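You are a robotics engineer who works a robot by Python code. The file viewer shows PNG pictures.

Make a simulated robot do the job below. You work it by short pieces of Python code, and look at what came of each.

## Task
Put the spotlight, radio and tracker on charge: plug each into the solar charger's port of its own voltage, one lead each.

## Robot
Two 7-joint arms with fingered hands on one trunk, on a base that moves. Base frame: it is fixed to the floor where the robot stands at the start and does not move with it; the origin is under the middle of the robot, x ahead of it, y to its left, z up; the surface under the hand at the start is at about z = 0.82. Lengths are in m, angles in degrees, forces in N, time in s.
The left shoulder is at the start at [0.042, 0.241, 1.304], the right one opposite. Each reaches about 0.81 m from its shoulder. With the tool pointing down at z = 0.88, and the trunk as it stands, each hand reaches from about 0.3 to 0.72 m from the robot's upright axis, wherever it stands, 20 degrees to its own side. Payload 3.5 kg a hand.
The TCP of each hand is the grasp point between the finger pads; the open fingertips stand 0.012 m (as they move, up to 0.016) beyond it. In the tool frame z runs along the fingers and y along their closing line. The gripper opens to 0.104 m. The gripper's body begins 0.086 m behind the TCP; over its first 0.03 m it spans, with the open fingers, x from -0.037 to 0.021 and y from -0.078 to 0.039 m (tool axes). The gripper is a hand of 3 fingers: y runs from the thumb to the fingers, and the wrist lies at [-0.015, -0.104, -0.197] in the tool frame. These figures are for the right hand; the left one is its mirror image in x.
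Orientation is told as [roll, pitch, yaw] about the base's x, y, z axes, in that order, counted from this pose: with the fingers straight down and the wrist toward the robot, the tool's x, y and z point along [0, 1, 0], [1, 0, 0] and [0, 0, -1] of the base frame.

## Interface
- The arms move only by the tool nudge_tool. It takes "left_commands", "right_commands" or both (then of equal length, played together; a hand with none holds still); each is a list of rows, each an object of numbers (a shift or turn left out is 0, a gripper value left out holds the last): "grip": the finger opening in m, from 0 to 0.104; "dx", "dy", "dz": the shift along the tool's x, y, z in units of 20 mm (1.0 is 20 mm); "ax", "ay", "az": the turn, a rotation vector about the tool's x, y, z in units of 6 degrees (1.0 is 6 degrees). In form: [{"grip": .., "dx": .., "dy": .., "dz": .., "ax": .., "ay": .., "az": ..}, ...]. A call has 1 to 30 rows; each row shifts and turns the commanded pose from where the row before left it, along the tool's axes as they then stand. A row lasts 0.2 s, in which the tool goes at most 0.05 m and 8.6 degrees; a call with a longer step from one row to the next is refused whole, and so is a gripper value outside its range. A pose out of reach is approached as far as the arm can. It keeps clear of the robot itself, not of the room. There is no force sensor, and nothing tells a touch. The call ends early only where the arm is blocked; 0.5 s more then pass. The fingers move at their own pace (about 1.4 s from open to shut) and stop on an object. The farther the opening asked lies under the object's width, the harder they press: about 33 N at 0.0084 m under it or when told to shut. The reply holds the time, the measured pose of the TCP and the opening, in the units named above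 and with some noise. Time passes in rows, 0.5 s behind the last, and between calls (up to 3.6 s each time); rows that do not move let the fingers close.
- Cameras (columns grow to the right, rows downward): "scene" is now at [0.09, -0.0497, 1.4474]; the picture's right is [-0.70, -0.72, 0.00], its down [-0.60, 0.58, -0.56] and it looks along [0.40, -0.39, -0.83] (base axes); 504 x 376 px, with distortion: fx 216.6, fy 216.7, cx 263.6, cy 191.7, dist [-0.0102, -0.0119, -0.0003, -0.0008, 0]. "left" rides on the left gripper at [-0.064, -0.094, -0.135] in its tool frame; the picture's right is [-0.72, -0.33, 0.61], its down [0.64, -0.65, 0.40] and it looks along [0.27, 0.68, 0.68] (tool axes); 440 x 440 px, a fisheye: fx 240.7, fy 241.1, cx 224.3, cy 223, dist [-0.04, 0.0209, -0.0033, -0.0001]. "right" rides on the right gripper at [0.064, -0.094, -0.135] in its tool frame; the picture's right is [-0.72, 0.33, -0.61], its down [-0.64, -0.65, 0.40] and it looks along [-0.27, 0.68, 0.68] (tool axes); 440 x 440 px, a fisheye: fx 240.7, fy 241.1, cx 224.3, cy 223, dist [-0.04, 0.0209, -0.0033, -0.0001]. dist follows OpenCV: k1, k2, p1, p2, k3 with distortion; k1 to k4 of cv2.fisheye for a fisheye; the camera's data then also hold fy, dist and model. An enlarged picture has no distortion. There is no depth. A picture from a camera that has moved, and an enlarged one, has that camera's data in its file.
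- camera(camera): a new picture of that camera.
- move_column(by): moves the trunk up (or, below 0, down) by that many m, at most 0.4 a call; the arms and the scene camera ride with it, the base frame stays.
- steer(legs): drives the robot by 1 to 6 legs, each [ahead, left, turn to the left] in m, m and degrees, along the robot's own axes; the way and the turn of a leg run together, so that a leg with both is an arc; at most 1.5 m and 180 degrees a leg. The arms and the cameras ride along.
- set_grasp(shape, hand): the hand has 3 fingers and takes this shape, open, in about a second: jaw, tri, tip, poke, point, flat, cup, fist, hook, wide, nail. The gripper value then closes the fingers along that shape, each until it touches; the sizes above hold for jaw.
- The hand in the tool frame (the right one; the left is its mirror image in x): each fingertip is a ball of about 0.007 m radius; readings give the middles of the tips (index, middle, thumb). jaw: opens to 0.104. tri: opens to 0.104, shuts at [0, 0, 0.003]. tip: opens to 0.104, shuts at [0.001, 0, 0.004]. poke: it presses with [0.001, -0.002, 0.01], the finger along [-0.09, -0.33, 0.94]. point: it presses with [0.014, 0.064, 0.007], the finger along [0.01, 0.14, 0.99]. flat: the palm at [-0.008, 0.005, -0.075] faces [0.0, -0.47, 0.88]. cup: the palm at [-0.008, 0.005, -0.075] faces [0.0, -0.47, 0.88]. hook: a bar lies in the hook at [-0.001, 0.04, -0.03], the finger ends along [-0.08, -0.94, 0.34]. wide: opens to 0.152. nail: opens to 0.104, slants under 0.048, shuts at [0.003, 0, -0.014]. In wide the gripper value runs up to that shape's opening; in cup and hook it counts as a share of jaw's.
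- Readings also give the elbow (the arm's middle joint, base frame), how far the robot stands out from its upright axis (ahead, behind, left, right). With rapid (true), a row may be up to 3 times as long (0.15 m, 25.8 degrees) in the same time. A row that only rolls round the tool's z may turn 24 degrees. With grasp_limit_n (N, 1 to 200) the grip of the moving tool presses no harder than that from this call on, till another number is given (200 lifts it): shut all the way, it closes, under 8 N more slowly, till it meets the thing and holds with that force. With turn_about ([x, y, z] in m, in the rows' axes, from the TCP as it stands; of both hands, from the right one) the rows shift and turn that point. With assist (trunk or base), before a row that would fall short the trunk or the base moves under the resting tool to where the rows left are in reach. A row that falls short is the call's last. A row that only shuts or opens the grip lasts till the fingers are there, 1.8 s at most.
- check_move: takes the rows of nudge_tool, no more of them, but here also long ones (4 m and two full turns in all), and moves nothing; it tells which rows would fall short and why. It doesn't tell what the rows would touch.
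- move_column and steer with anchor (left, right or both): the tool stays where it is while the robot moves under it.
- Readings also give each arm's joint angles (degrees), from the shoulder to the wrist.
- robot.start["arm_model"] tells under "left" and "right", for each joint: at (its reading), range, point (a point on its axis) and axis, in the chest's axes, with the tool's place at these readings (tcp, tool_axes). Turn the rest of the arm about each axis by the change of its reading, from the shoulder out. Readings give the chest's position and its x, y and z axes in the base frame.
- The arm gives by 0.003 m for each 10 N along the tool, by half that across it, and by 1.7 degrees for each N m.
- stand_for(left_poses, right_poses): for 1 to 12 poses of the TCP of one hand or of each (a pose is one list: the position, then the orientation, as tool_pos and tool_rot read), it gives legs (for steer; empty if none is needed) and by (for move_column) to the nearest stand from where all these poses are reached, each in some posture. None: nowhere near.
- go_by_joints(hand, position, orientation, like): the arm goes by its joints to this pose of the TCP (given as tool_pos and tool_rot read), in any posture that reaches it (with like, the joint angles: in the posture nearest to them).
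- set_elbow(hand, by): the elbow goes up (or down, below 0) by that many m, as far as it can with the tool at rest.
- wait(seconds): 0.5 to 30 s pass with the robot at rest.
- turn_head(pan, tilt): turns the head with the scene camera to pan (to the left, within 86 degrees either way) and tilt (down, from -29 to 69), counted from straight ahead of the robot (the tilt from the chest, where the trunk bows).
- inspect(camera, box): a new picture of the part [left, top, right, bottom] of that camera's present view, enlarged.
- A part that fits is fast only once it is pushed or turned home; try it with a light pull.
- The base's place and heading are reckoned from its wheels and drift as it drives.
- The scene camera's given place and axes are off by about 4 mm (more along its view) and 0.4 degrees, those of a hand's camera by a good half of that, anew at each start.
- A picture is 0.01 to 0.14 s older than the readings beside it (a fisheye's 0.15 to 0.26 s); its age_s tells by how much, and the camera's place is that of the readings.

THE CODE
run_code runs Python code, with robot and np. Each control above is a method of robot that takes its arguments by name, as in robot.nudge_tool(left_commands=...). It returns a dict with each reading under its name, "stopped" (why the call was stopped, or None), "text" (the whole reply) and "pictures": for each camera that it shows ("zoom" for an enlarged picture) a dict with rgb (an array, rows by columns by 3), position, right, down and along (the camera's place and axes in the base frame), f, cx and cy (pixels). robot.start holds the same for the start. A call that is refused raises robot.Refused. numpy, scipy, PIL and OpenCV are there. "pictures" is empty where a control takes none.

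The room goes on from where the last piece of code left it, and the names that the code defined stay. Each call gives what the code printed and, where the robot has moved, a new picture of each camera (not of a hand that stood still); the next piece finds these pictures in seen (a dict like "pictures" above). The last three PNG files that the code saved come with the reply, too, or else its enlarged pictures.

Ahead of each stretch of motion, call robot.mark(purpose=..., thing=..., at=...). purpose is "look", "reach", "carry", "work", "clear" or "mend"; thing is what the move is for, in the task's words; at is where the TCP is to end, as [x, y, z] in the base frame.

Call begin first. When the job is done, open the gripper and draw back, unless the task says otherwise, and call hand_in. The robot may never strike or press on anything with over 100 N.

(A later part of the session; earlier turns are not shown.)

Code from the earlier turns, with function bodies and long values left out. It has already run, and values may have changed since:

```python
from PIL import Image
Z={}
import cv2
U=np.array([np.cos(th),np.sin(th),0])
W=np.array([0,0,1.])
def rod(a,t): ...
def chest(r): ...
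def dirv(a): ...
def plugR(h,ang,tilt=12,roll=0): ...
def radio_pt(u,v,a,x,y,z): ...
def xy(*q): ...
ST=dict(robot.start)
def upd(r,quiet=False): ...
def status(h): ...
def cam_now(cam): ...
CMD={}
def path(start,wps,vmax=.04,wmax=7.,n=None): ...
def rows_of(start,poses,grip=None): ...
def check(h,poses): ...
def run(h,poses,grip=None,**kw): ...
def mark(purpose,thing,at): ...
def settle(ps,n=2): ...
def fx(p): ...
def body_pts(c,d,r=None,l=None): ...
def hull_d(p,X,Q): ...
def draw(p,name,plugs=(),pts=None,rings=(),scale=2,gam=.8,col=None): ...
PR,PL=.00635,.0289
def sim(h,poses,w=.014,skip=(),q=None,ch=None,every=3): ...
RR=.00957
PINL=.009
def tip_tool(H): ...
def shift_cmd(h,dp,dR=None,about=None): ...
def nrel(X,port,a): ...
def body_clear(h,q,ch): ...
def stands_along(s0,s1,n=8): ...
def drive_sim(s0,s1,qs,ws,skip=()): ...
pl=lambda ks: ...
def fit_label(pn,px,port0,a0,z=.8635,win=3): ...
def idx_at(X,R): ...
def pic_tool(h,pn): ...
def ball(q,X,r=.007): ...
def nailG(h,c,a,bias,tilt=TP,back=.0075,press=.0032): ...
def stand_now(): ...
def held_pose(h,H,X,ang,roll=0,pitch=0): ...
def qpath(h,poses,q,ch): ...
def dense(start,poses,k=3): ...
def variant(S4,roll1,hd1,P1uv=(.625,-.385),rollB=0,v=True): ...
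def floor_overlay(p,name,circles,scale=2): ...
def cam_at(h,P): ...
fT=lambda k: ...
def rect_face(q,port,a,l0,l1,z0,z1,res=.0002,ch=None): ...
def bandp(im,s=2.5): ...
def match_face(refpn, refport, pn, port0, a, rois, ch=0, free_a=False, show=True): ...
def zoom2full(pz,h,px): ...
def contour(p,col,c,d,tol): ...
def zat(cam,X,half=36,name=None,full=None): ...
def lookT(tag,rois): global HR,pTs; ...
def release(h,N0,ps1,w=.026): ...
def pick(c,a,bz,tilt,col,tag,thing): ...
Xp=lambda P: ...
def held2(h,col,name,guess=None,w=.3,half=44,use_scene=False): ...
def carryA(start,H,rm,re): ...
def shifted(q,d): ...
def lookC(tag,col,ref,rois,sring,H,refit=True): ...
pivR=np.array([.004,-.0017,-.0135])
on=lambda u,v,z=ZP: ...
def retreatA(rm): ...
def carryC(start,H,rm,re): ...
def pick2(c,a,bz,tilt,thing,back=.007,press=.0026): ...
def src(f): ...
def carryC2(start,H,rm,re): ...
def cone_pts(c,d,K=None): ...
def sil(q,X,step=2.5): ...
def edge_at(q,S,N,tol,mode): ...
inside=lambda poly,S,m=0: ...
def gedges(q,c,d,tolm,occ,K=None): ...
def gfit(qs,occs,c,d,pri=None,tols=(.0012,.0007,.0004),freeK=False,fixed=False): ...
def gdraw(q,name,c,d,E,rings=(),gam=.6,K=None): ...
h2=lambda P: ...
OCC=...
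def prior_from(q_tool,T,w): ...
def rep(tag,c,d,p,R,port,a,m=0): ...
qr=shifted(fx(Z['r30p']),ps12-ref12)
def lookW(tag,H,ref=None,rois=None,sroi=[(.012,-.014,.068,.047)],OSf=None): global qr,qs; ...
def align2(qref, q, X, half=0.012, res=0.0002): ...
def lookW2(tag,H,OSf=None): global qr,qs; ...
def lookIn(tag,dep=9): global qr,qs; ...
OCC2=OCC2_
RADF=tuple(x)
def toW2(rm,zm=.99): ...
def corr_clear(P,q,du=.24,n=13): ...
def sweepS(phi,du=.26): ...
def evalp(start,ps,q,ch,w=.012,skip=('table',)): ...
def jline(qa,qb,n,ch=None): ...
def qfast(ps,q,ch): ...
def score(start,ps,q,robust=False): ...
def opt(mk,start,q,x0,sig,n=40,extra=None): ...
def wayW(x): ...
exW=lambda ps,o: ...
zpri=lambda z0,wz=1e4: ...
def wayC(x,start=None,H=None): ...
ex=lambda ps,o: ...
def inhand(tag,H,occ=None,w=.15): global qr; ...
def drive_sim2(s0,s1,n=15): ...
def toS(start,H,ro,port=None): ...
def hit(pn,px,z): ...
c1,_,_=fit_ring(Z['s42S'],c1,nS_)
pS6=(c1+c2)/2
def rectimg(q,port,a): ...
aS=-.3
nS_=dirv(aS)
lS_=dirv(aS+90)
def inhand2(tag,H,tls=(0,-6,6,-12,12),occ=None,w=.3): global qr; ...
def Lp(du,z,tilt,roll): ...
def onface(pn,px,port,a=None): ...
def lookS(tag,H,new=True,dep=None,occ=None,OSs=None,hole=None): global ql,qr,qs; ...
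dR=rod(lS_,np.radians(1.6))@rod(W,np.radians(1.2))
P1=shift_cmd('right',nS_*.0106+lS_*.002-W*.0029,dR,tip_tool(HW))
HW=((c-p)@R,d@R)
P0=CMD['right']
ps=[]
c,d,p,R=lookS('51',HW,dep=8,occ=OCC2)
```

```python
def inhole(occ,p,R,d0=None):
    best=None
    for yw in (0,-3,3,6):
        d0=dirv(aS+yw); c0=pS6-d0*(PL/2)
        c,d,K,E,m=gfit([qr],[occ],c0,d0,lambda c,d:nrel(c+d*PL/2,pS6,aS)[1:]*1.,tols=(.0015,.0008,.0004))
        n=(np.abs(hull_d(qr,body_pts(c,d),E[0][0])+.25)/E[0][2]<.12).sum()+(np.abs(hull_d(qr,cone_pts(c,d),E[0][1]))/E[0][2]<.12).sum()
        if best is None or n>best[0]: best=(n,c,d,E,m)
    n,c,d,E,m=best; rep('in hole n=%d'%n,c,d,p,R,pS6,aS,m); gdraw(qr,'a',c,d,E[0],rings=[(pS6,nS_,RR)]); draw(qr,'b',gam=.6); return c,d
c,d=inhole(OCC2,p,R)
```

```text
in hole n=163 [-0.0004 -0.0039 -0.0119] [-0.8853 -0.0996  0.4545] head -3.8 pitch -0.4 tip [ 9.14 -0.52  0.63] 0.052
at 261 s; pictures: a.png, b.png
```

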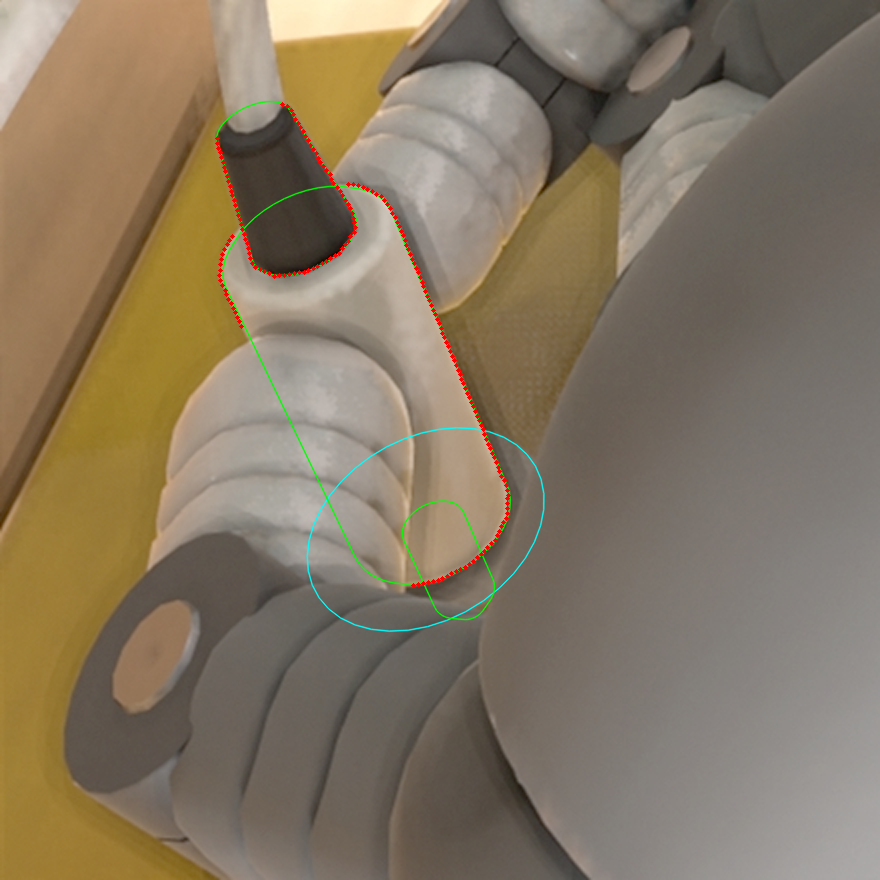

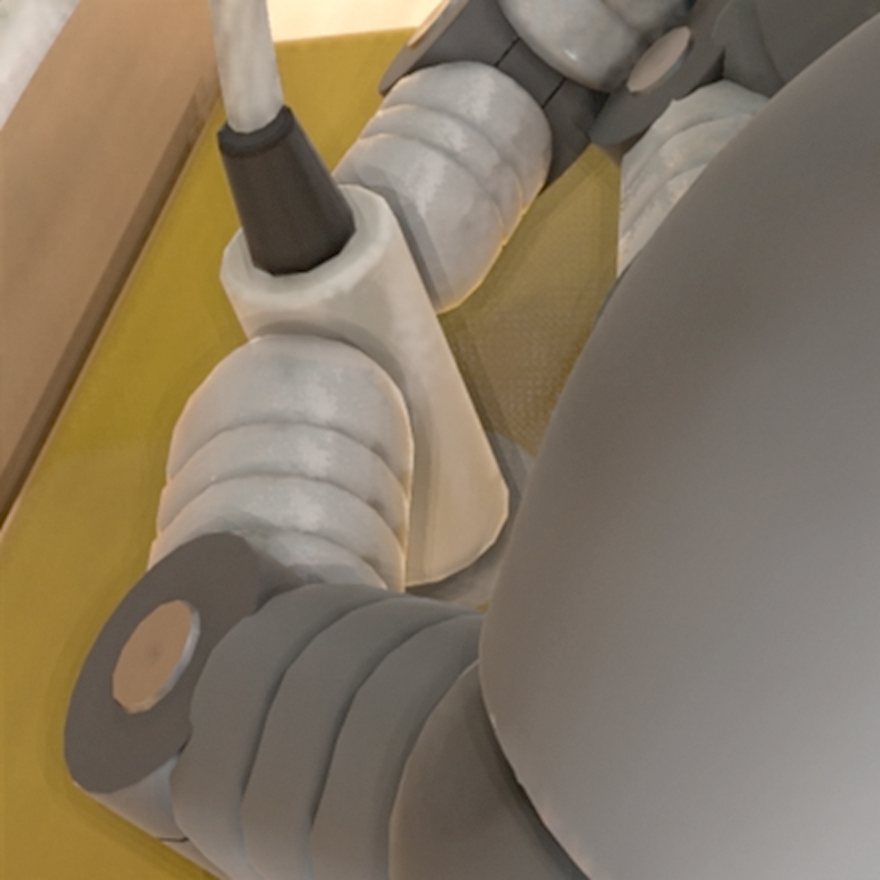

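```python
P0=CMD['right']; ps=[(P0[0]+nS_*.0016*f_-lS_*.0013*f_,P0[1]) for f_ in (.5,1)]
mark('work','white lead plug into the spotlight',ps[-1][0])
r=run('right',settle(ps,2))
c,d,p,R=lookS('52',HW,dep=9,occ=OCC2); c,d=inhole(OCC2,p,R)
```

```text
right uvz [0.292  0.0627 0.8509] rot [-27.1, -3.8, 71.6] w 0.0073 q [ 60.4  13.3 -90.9  62.4  19.6 -32.6  23.4] elb [ 0.2075 -0.3097  1.1412] (0.0595, 'lamp', 0)
  lag uvz mm [-8.6  1.7 -1.7] deg [-0.06  0.31  0.47]
face shift (n,l,z) mm [ 1.12  1.13 -0.4 ] corr 0.915
pic-cmd [-9.7  2.9 -0.3] true tcp - cmd [-10.8   1.8   0.1]
[[0.0038, 0.0096, -0.0146], [-0.0087, -0.0022, -0.0588], [0.0044, -0.0123, -0.0143]]
hand only [ 0.0003 -0.0048 -0.0137] [-0.8845 -0.0591  0.4628] head -1.3 pitch -0.7 tip [ 7.46 -1.71  1.49] 0.043
hand, pinch [-0.0011 -0.0029 -0.0112] [-0.8934 -0.0779  0.4426] head -2.4 pitch 0.5 tip [ 9.8  -0.09  0.54] 0.066
face shift (n,l,z) mm [ 5.58  4.72 -6.88] corr 0.703
align [0.29 0.52 0.55] corr 0.993
in hole n=152 [-0.0009 -0.0033 -0.0116] [-0.891  -0.0737  0.4481] head -2.2 pitch 0.2 tip [ 9.38 -0.36  0.64] 0.056
at 262 s; pictures: scene, c.png, a.png, b.png
```

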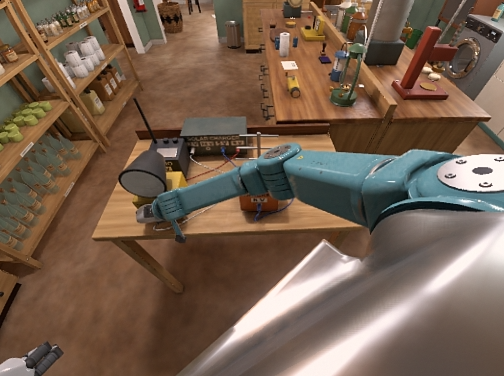

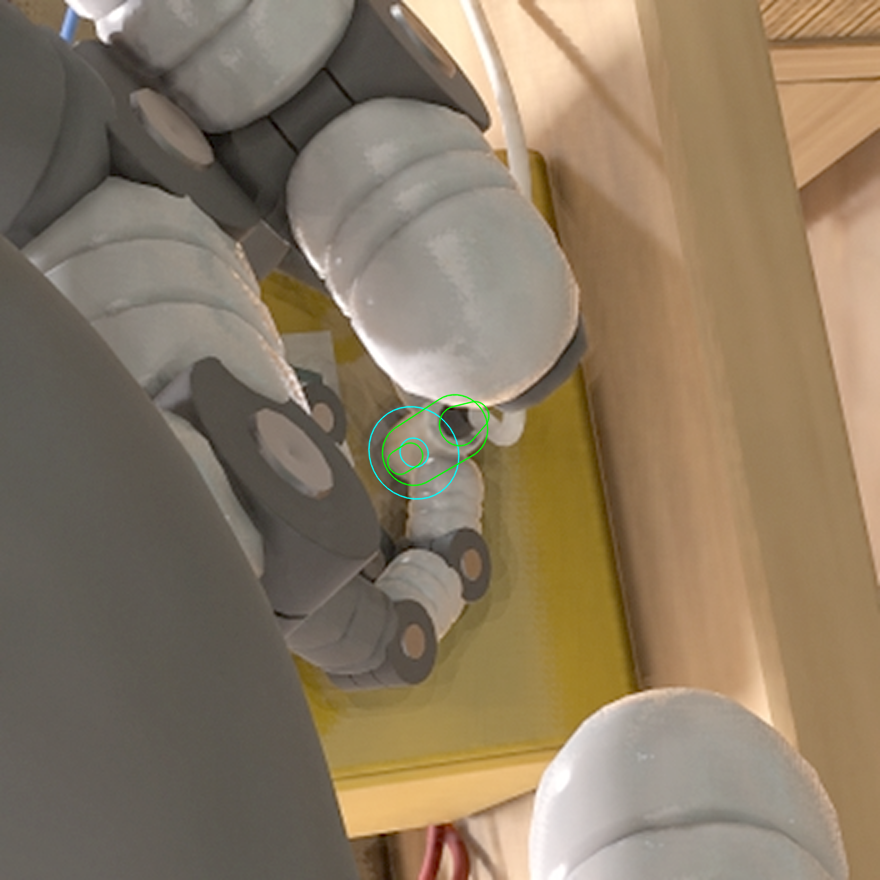

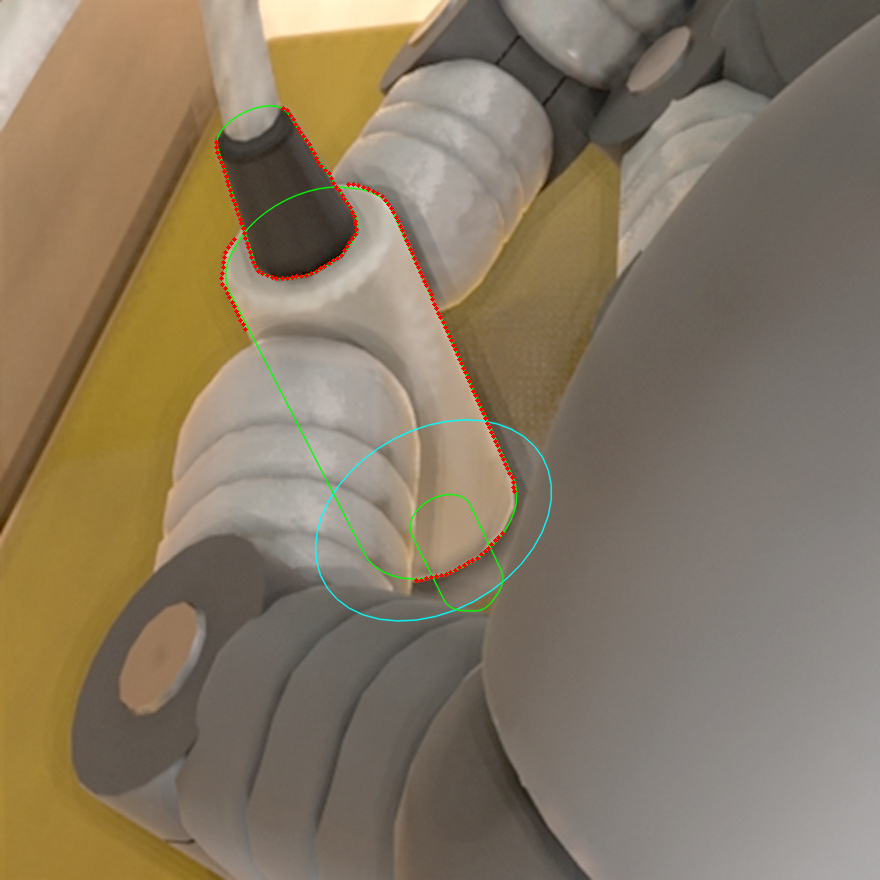

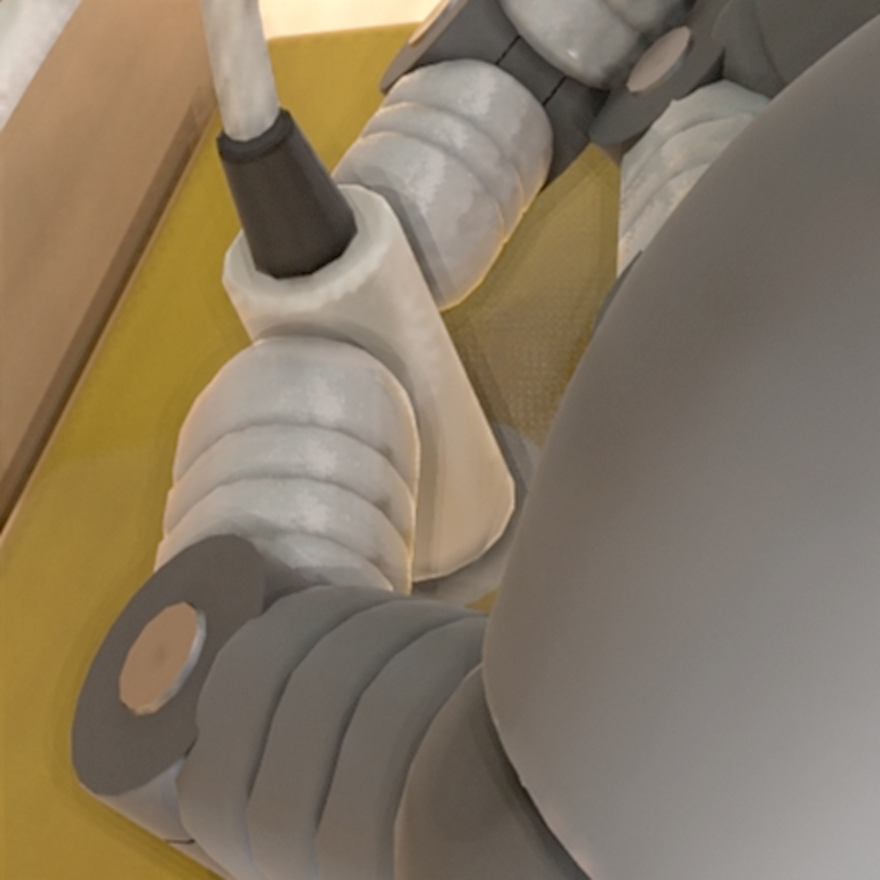

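```python
PH=CMD['right']; ps=[(PH[0]-nS_*s+lS_*.0004,PH[1]) for s in (.003,.007,.0105,.0135)]
mark('work','light pull on the white plug in the spotlight',ps[-1][0])
r=run('right',settle(ps,2))
c,d,p,R=lookS('53',HW,dep=9.4,occ=OCC); c,d=inhole(OCC,p,R)
```

```text
right uvz [0.2893 0.0603 0.8514] rot [-27.4, -3.6, 71.0] w 0.0052 q [ 59.7  13.6 -90.2  64.1  17.7 -34.7  24.5] elb [ 0.2049 -0.3156  1.1394] (0.0639, 'lamp', 0)
  lag uvz mm [ 2.2 -1.2 -1.2] deg [-0.26  0.01 -0.15]
face shift (n,l,z) mm [-1.47  0.33 -1.12] corr 0.908
pic-cmd [-0.9 -0.7 -1.2] true tcp - cmd [ 0.5 -1.  -0.1]
[[0.0024, 0.0093, -0.0137], [-0.0087, -0.0022, -0.0588], [0.0013, -0.0127, -0.0137]]
hand only [-0.002  -0.0039 -0.0126] [-0.8785  0.0378  0.4764] head 3.6 pitch -1.0 tip [ 7.73 -1.09  1.28] 0.037
hand, pinch [-0.0032 -0.0024 -0.0106] [-0.8861  0.026   0.4629] head 2.8 pitch -0.1 tip [9.62 0.23 0.51] 0.047
face shift (n,l,z) mm [ 2.27  1.72 -2.33] corr 0.843
align [0.65 0.82 1.33] corr 0.993
in hole n=149 [-0.0032 -0.0023 -0.0105] [-0.8855  0.0274  0.4638] head 2.9 pitch -0.2 tip [9.74 0.38 0.4 ] 0.054
at 264 s; pictures: scene, right, c.png, a.png, b.png
```

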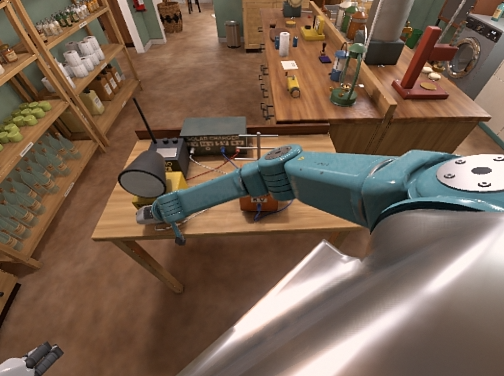

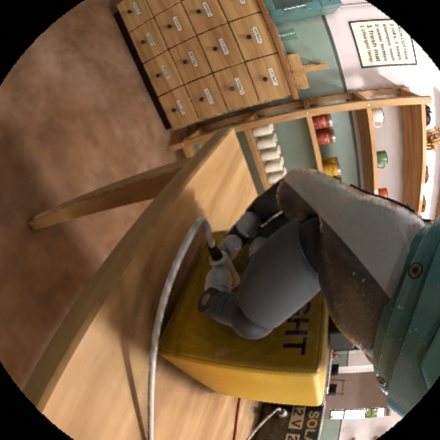

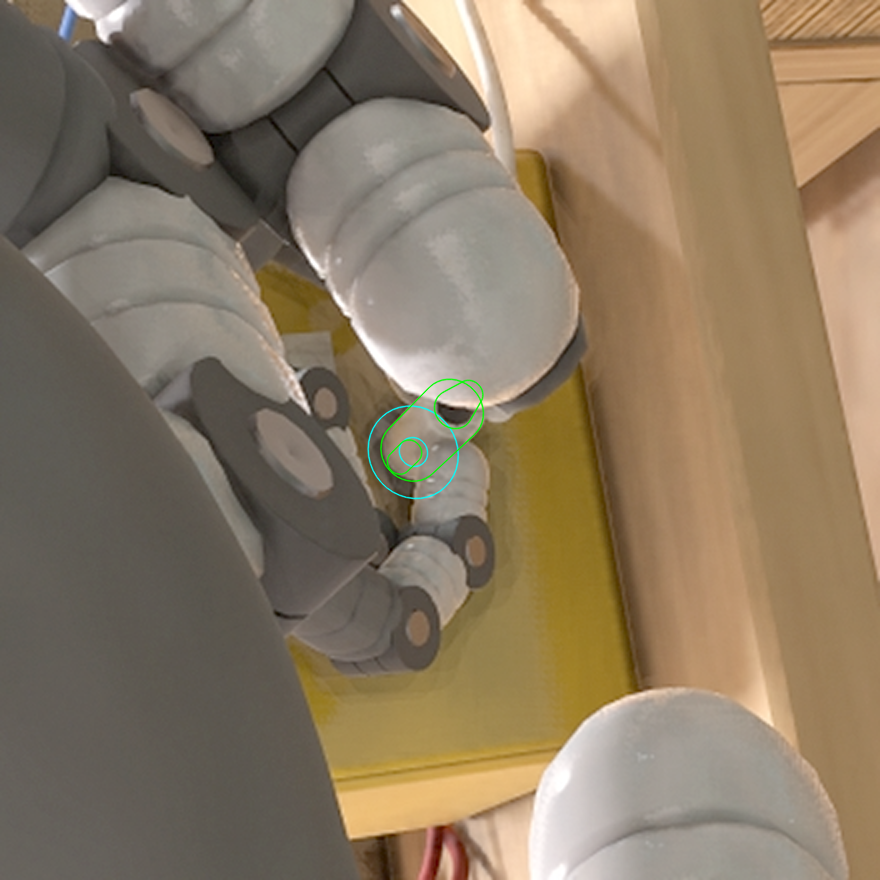

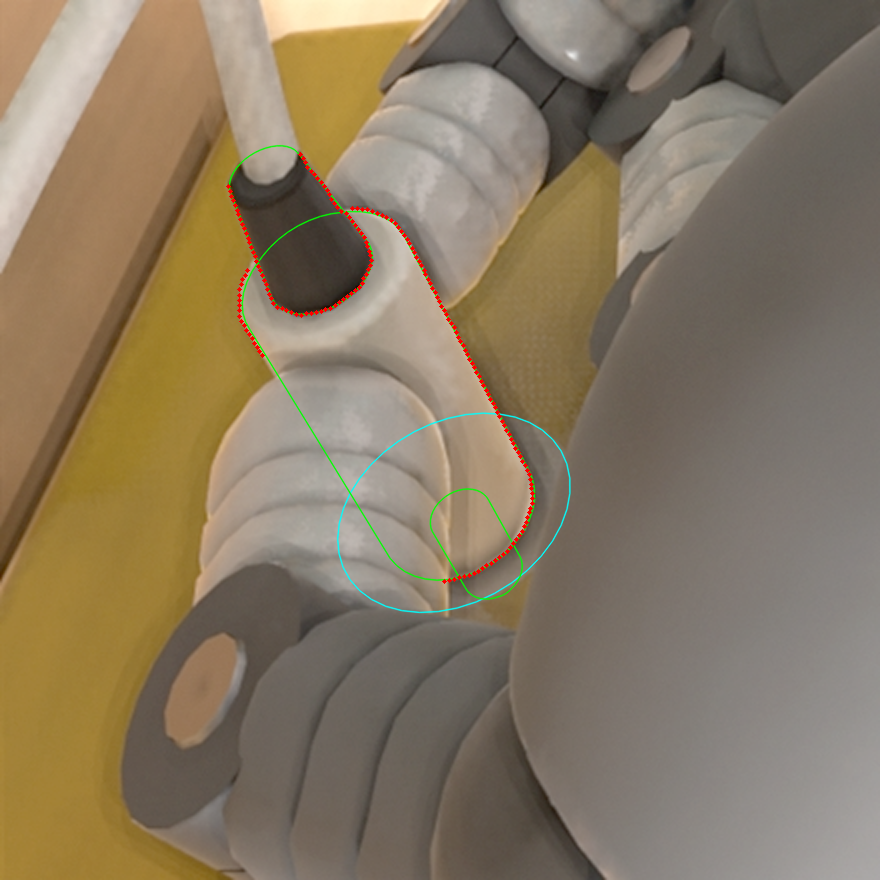

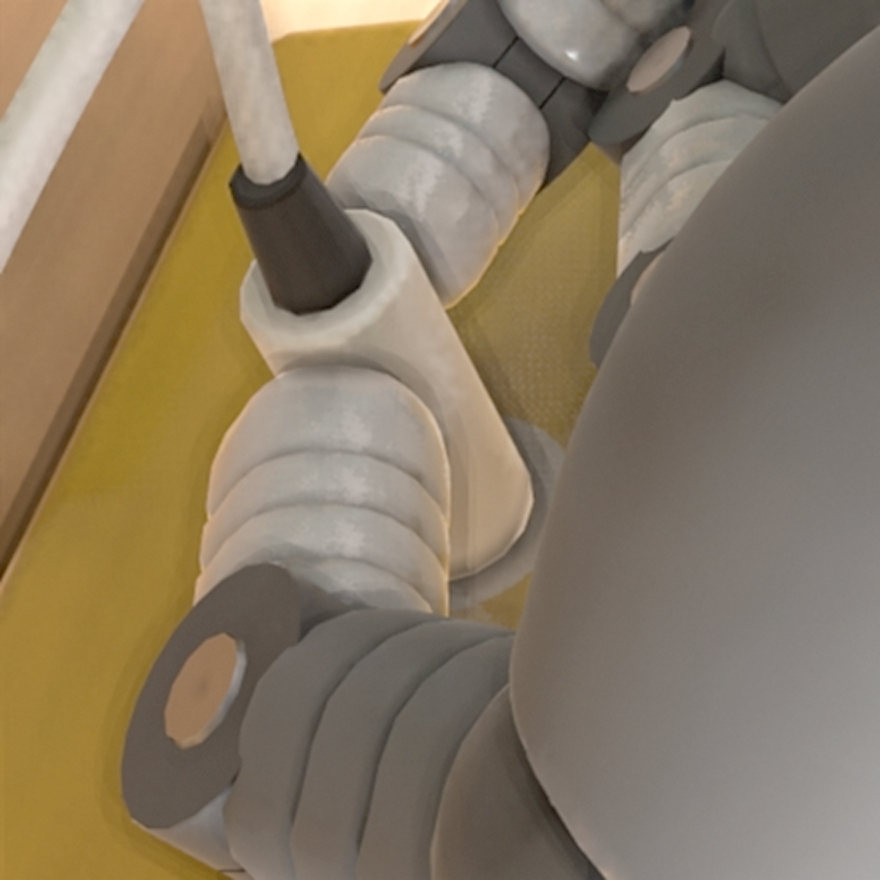

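```python
P0=CMD['right']; N0=(P0[0]+nS_*.003+lS_*.0006,P0[1])
PK=(xy(.15,-.10,.965),plugR('right',0,24,0))
ps1=path(N0,[(N0[0]+W*.042-nS_*.014,plugR('right',0,27,3)),(xy(.225,.02,.93),plugR('right',0,26,2)),PK],vmax=.035)
ps1=[(N0[0]+W*.007-nS_*.002,N0[1]),(N0[0]+W*.02-nS_*.005,N0[1])]+[p_ for i,p_ in enumerate(ps1) if i>3 or p_[0][2]>N0[0][2]+.028]
q_=sim('right',ps1,w=.026,every=1); print(body_clear('right',q_,chest(ST))); check('right',[N0]+ps1)
```

```text
0 [0.288 0.062 0.86 ] [ 60.  14. -90.  66.  18. -35.  24.] e 0.0 elb [ 0.21 -0.31  1.14] (0.0063, 'spot', 6) (0.0651, 'lamp', 0)
1 [0.285 0.062 0.873] [ 61.  15. -90.  69.  19. -38.  24.] e 0.0 elb [ 0.22 -0.32  1.15] (0.0093, 'spot', 6) (0.07, 'lamp', 0)
2 [0.278 0.062 0.892] [ 63.  16. -90.  73.  21. -43.  25.] e 0.0 elb [ 0.22 -0.32  1.15] (0.0156, 'spot', 6) (0.0807, 'lamp', 0)
3 [0.258 0.052 0.912] [ 64.  18. -89.  82.  21. -50.  26.] e 0.0 elb [ 0.23 -0.33  1.16] (0.0393, 'lamp', 6) (0.1073, 'lamp', 0)
4 [0.237 0.032 0.924] [ 63.  22. -89.  91.  19. -55.  29.] e 0.0 elb [ 0.24 -0.34  1.16] (0.06, 'lamp', 6) (0.1099, 'yagi', 12)
5 [0.217 0.011 0.934] [ 63.  25. -89. 100.  18. -61.  31.] e 0.0 elb [ 0.24 -0.36  1.16] (0.0794, 'lamp', 6) (0.1062, 'yagi', 12)
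6 [ 0.199 -0.012  0.944] [ 62.  27. -89. 108.  18. -65.  33.] e 0.0 elb [ 0.24 -0.37  1.16] (0.0973, 'lamp', 6) (0.1048, 'yagi', 12)
7 [ 0.182 -0.037  0.953] [ 62.  30. -89. 115.  17. -70.  34.] e 0.0 elb [ 0.25 -0.39  1.16] (0.1137, 'lamp', 6) (0.1058, 'yagi', 12)
8 [ 0.167 -0.063  0.959] [ 61.  33. -90. 122.  16. -74.  36.] e 0.0 elb [ 0.25 -0.4   1.16] (0.1299, 'lamp', 6) (0.1092, 'yagi', 12)
9 [ 0.154 -0.091  0.964] [ 60.  36. -91. 129.  15. -77.  37.] e 0.0 elb [ 0.25 -0.42  1.16] (0.1486, 'lamp', 6) (0.1156, 'yagi', 12)
10 [ 0.15  -0.1    0.965] [ 59.  37. -91. 131.  14. -78.  38.] e 0.0 elb [ 0.25 -0.43  1.16] (0.1553, 'lamp', 6) (0.1185, 'yagi', 12)
rows 11 worst hand (0.0063, 'spot', 6, 0) arm (0.0651, 'lamp', 0, 0) err 0.0 margin 13
0.07769834998142029
check: every row is in reach
at 264 s; pictures: scene
```

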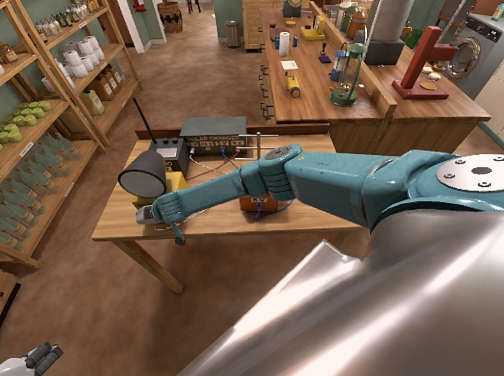

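```python
PK=(xy(.15,-.03,.945),plugR('right',0,22,3))
ps1=path(N0,[(N0[0]+W*.042-nS_*.014,plugR('right',0,27,3)),(xy(.225,.03,.925),plugR('right',0,25,3)),PK],vmax=.035)
ps1=[(N0[0]+W*.007-nS_*.002,N0[1]),(N0[0]+W*.02-nS_*.005,N0[1])]+[p_ for i,p_ in enumerate(ps1) if i>3 or p_[0][2]>N0[0][2]+.028]
q_=sim('right',ps1,w=.026,every=0); print(q_.round(0),body_clear('right',q_,chest(ST)))
rows=rows_of(CMD['right'],[N0,N0,N0]+ps1+[PK,PK])
for i,row in enumerate(rows):
    if i>=1: row['grip']=.026 if i<7 else .09
mark('clear','white lead plug in the spotlight',PK[0])
r=upd(robot.nudge_tool(right_commands=rows)); print(r['stopped']); CMD['right']=PK; status('right')
Z['s54']=zat('scene',xy(.43,-.08,.88),90,'s54'); draw(fx(Z['s54']),'a')
Z['r54']=zat('right',xy(.285,.056,.863),50,'r54'); draw(fx(Z['r54']),'b',gam=.7)
Z['l54']=zat('left',pS6-U*.02,36,'l54'); draw(fx(Z['l54']),'c',gam=.7);
```

```text
rows 9 worst hand (0.0063, 'spot', 6, 0) arm (0.0651, 'lamp', 0, 0) err 0.0 margin 28
[ 59.  28. -89. 116.  14. -70.  38.] 0.12386061517694738
None
right uvz [ 0.1514 -0.0303  0.9454] rot [-21.9, -3.0, 69.7] w 0.0913 q [ 58.6  28.  -89.1 115.9  14.1 -69.9  37.3] elb [ 0.2364 -0.386   1.1448] (0.1087, 'yagi', 12)
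at 267 s; pictures: scene, right, a.png, b.png, c.png
```

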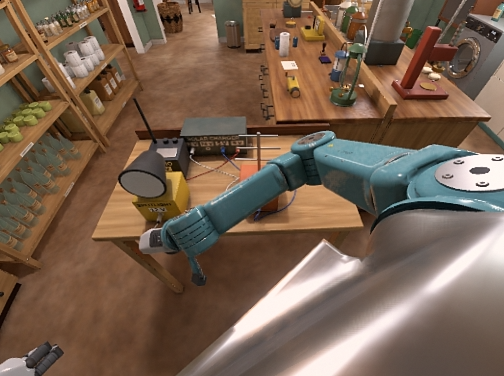

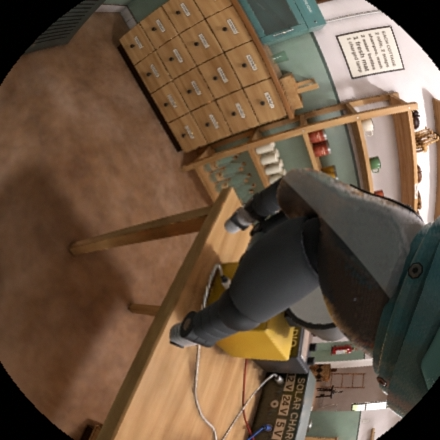

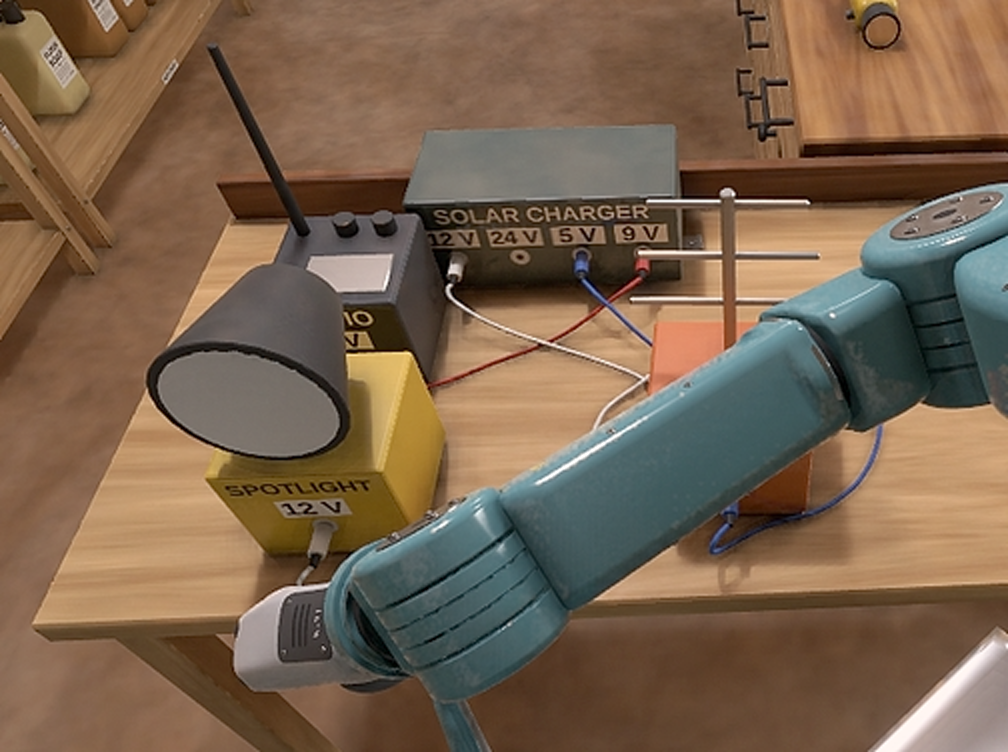

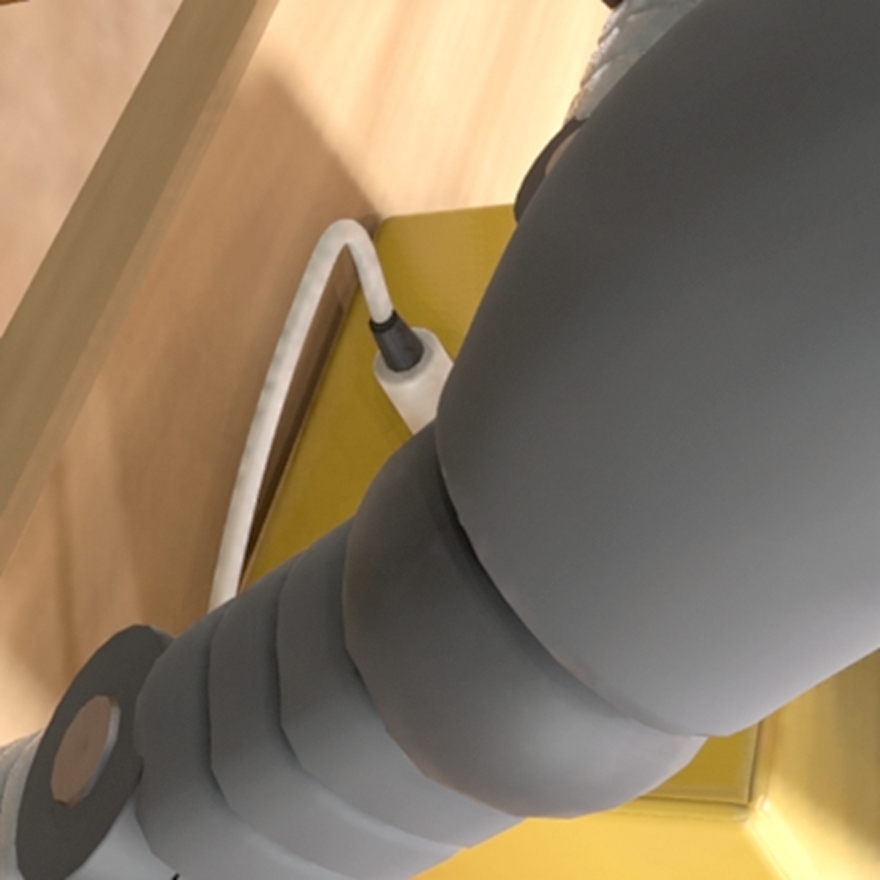

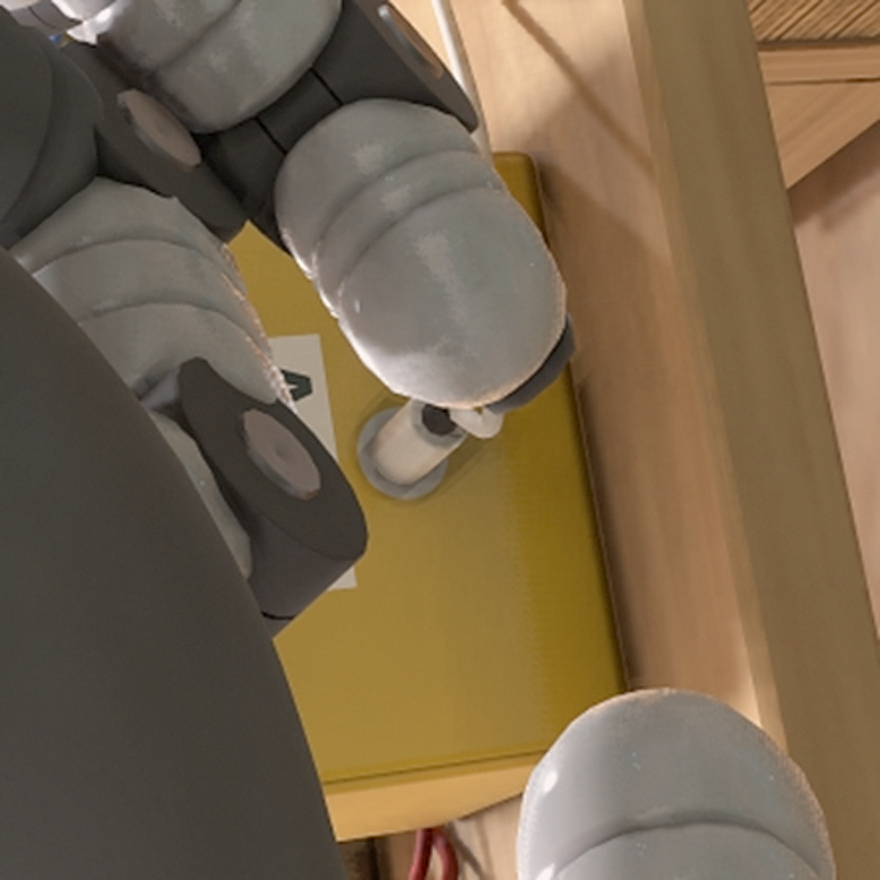

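```python
Z['s55a']=zat('scene',xy(.60,-.09,.87),34,'s55a'); A=draw(fx(Z['s55a']),None,gam=.7)
Z['s55b']=zat('scene',pS6-U*.012+W*.012,22,'s55b'); qs=fx(Z['s55b']); qs=shifted(qs,match_face('s42S',c1,'s55b',pS6,aS,[(.06,-.06,.065,.012)],ch=0,show=False)-pS6); gdraw(qs,'b',pS6+nS_*(.0095-PL/2-PINL),nS_,([],[]),gam=.7)
Image.fromarray(A).save('a.png')
f=cam_now('left'); Z['l55']=zat('left',xy(.31,-.262,.863),26,'l55',f); im1=draw(fx(Z['l55']),None,gam=.7,scale=1)
im2=draw(fx(Z['r37a']),None,gam=.7,scale=1); Image.fromarray(cv2.resize(np.hstack([im1,im2]),None,fx=1.6,fy=1.6,interpolation=cv2.INTER_CUBIC)).save('c.png')
Z['s55c']=zat('scene',radio_pt(*RADF,0,0,.93),26,'s55c')
```

```text
face shift (n,l,z) mm [ 0.93  0.38 -0.36] corr 0.988
at 267 s; pictures: b.png, a.png, c.png
```

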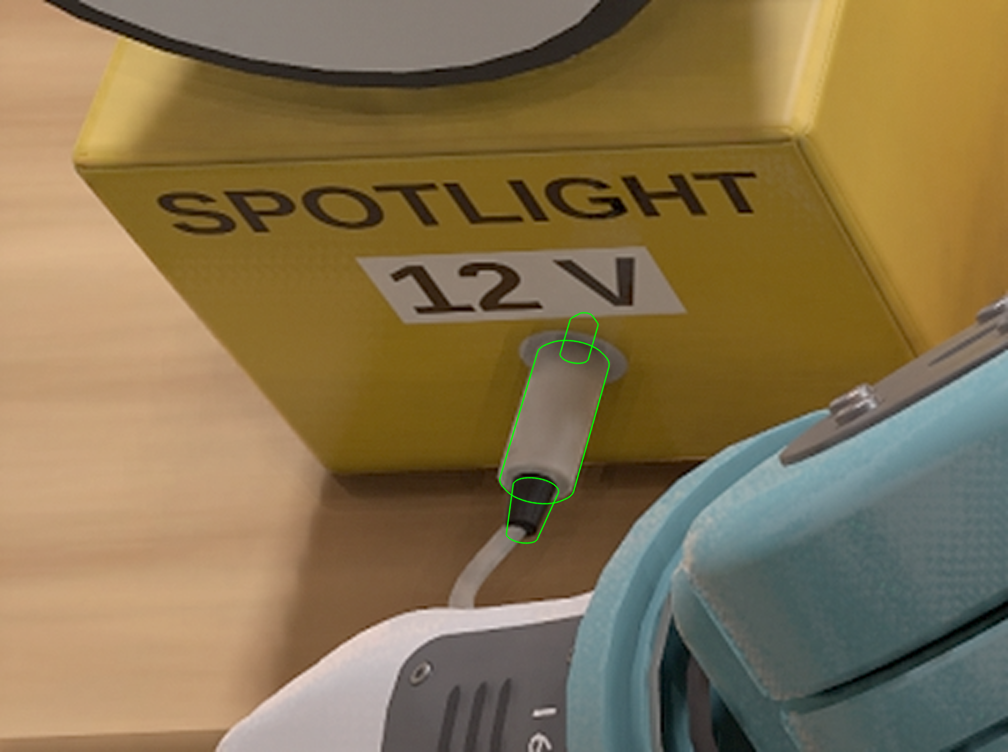

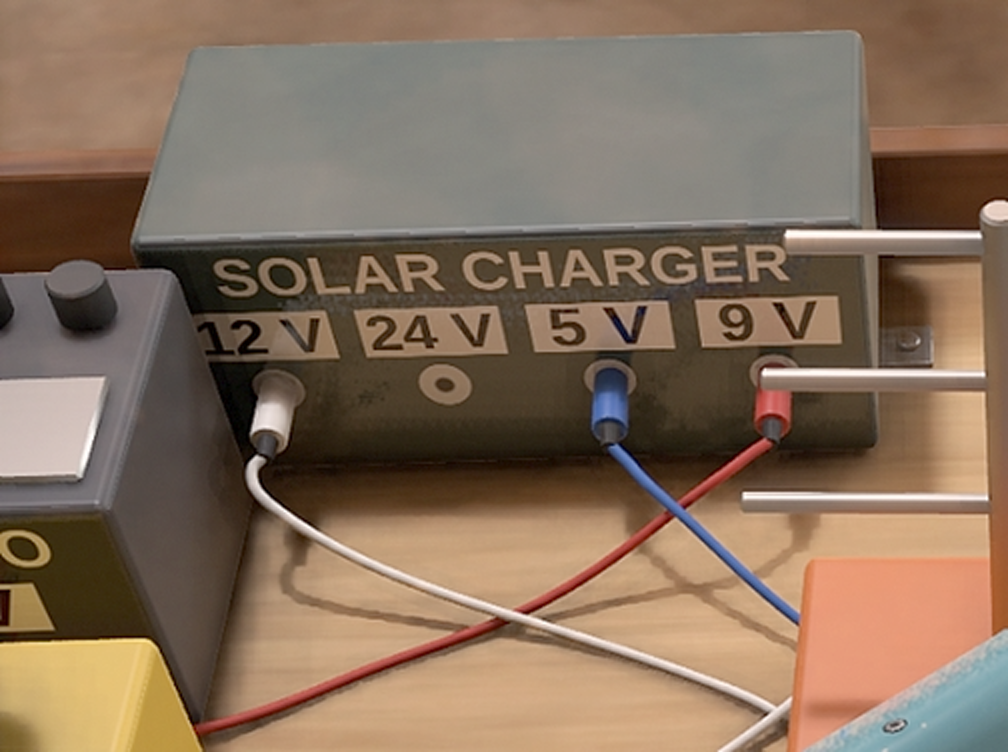

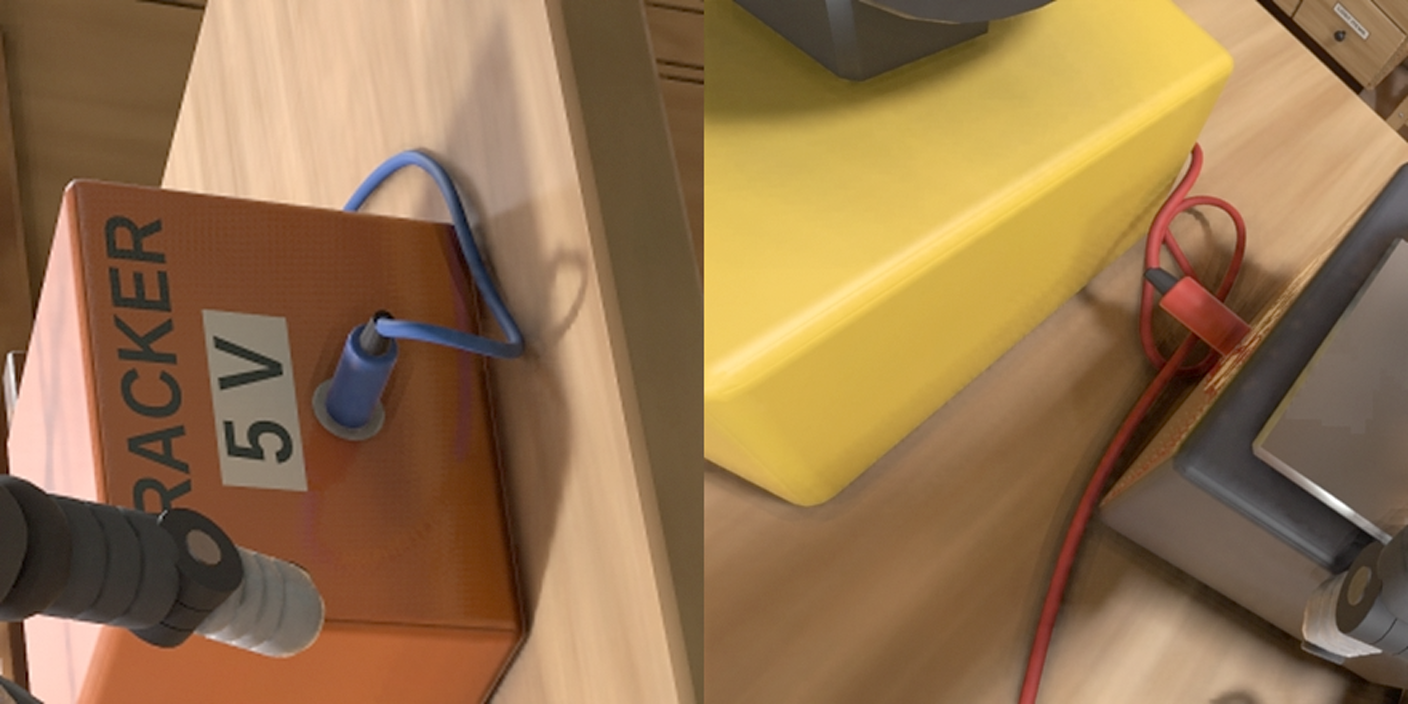

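Request:
hand_in()

```text
Handed in.
```

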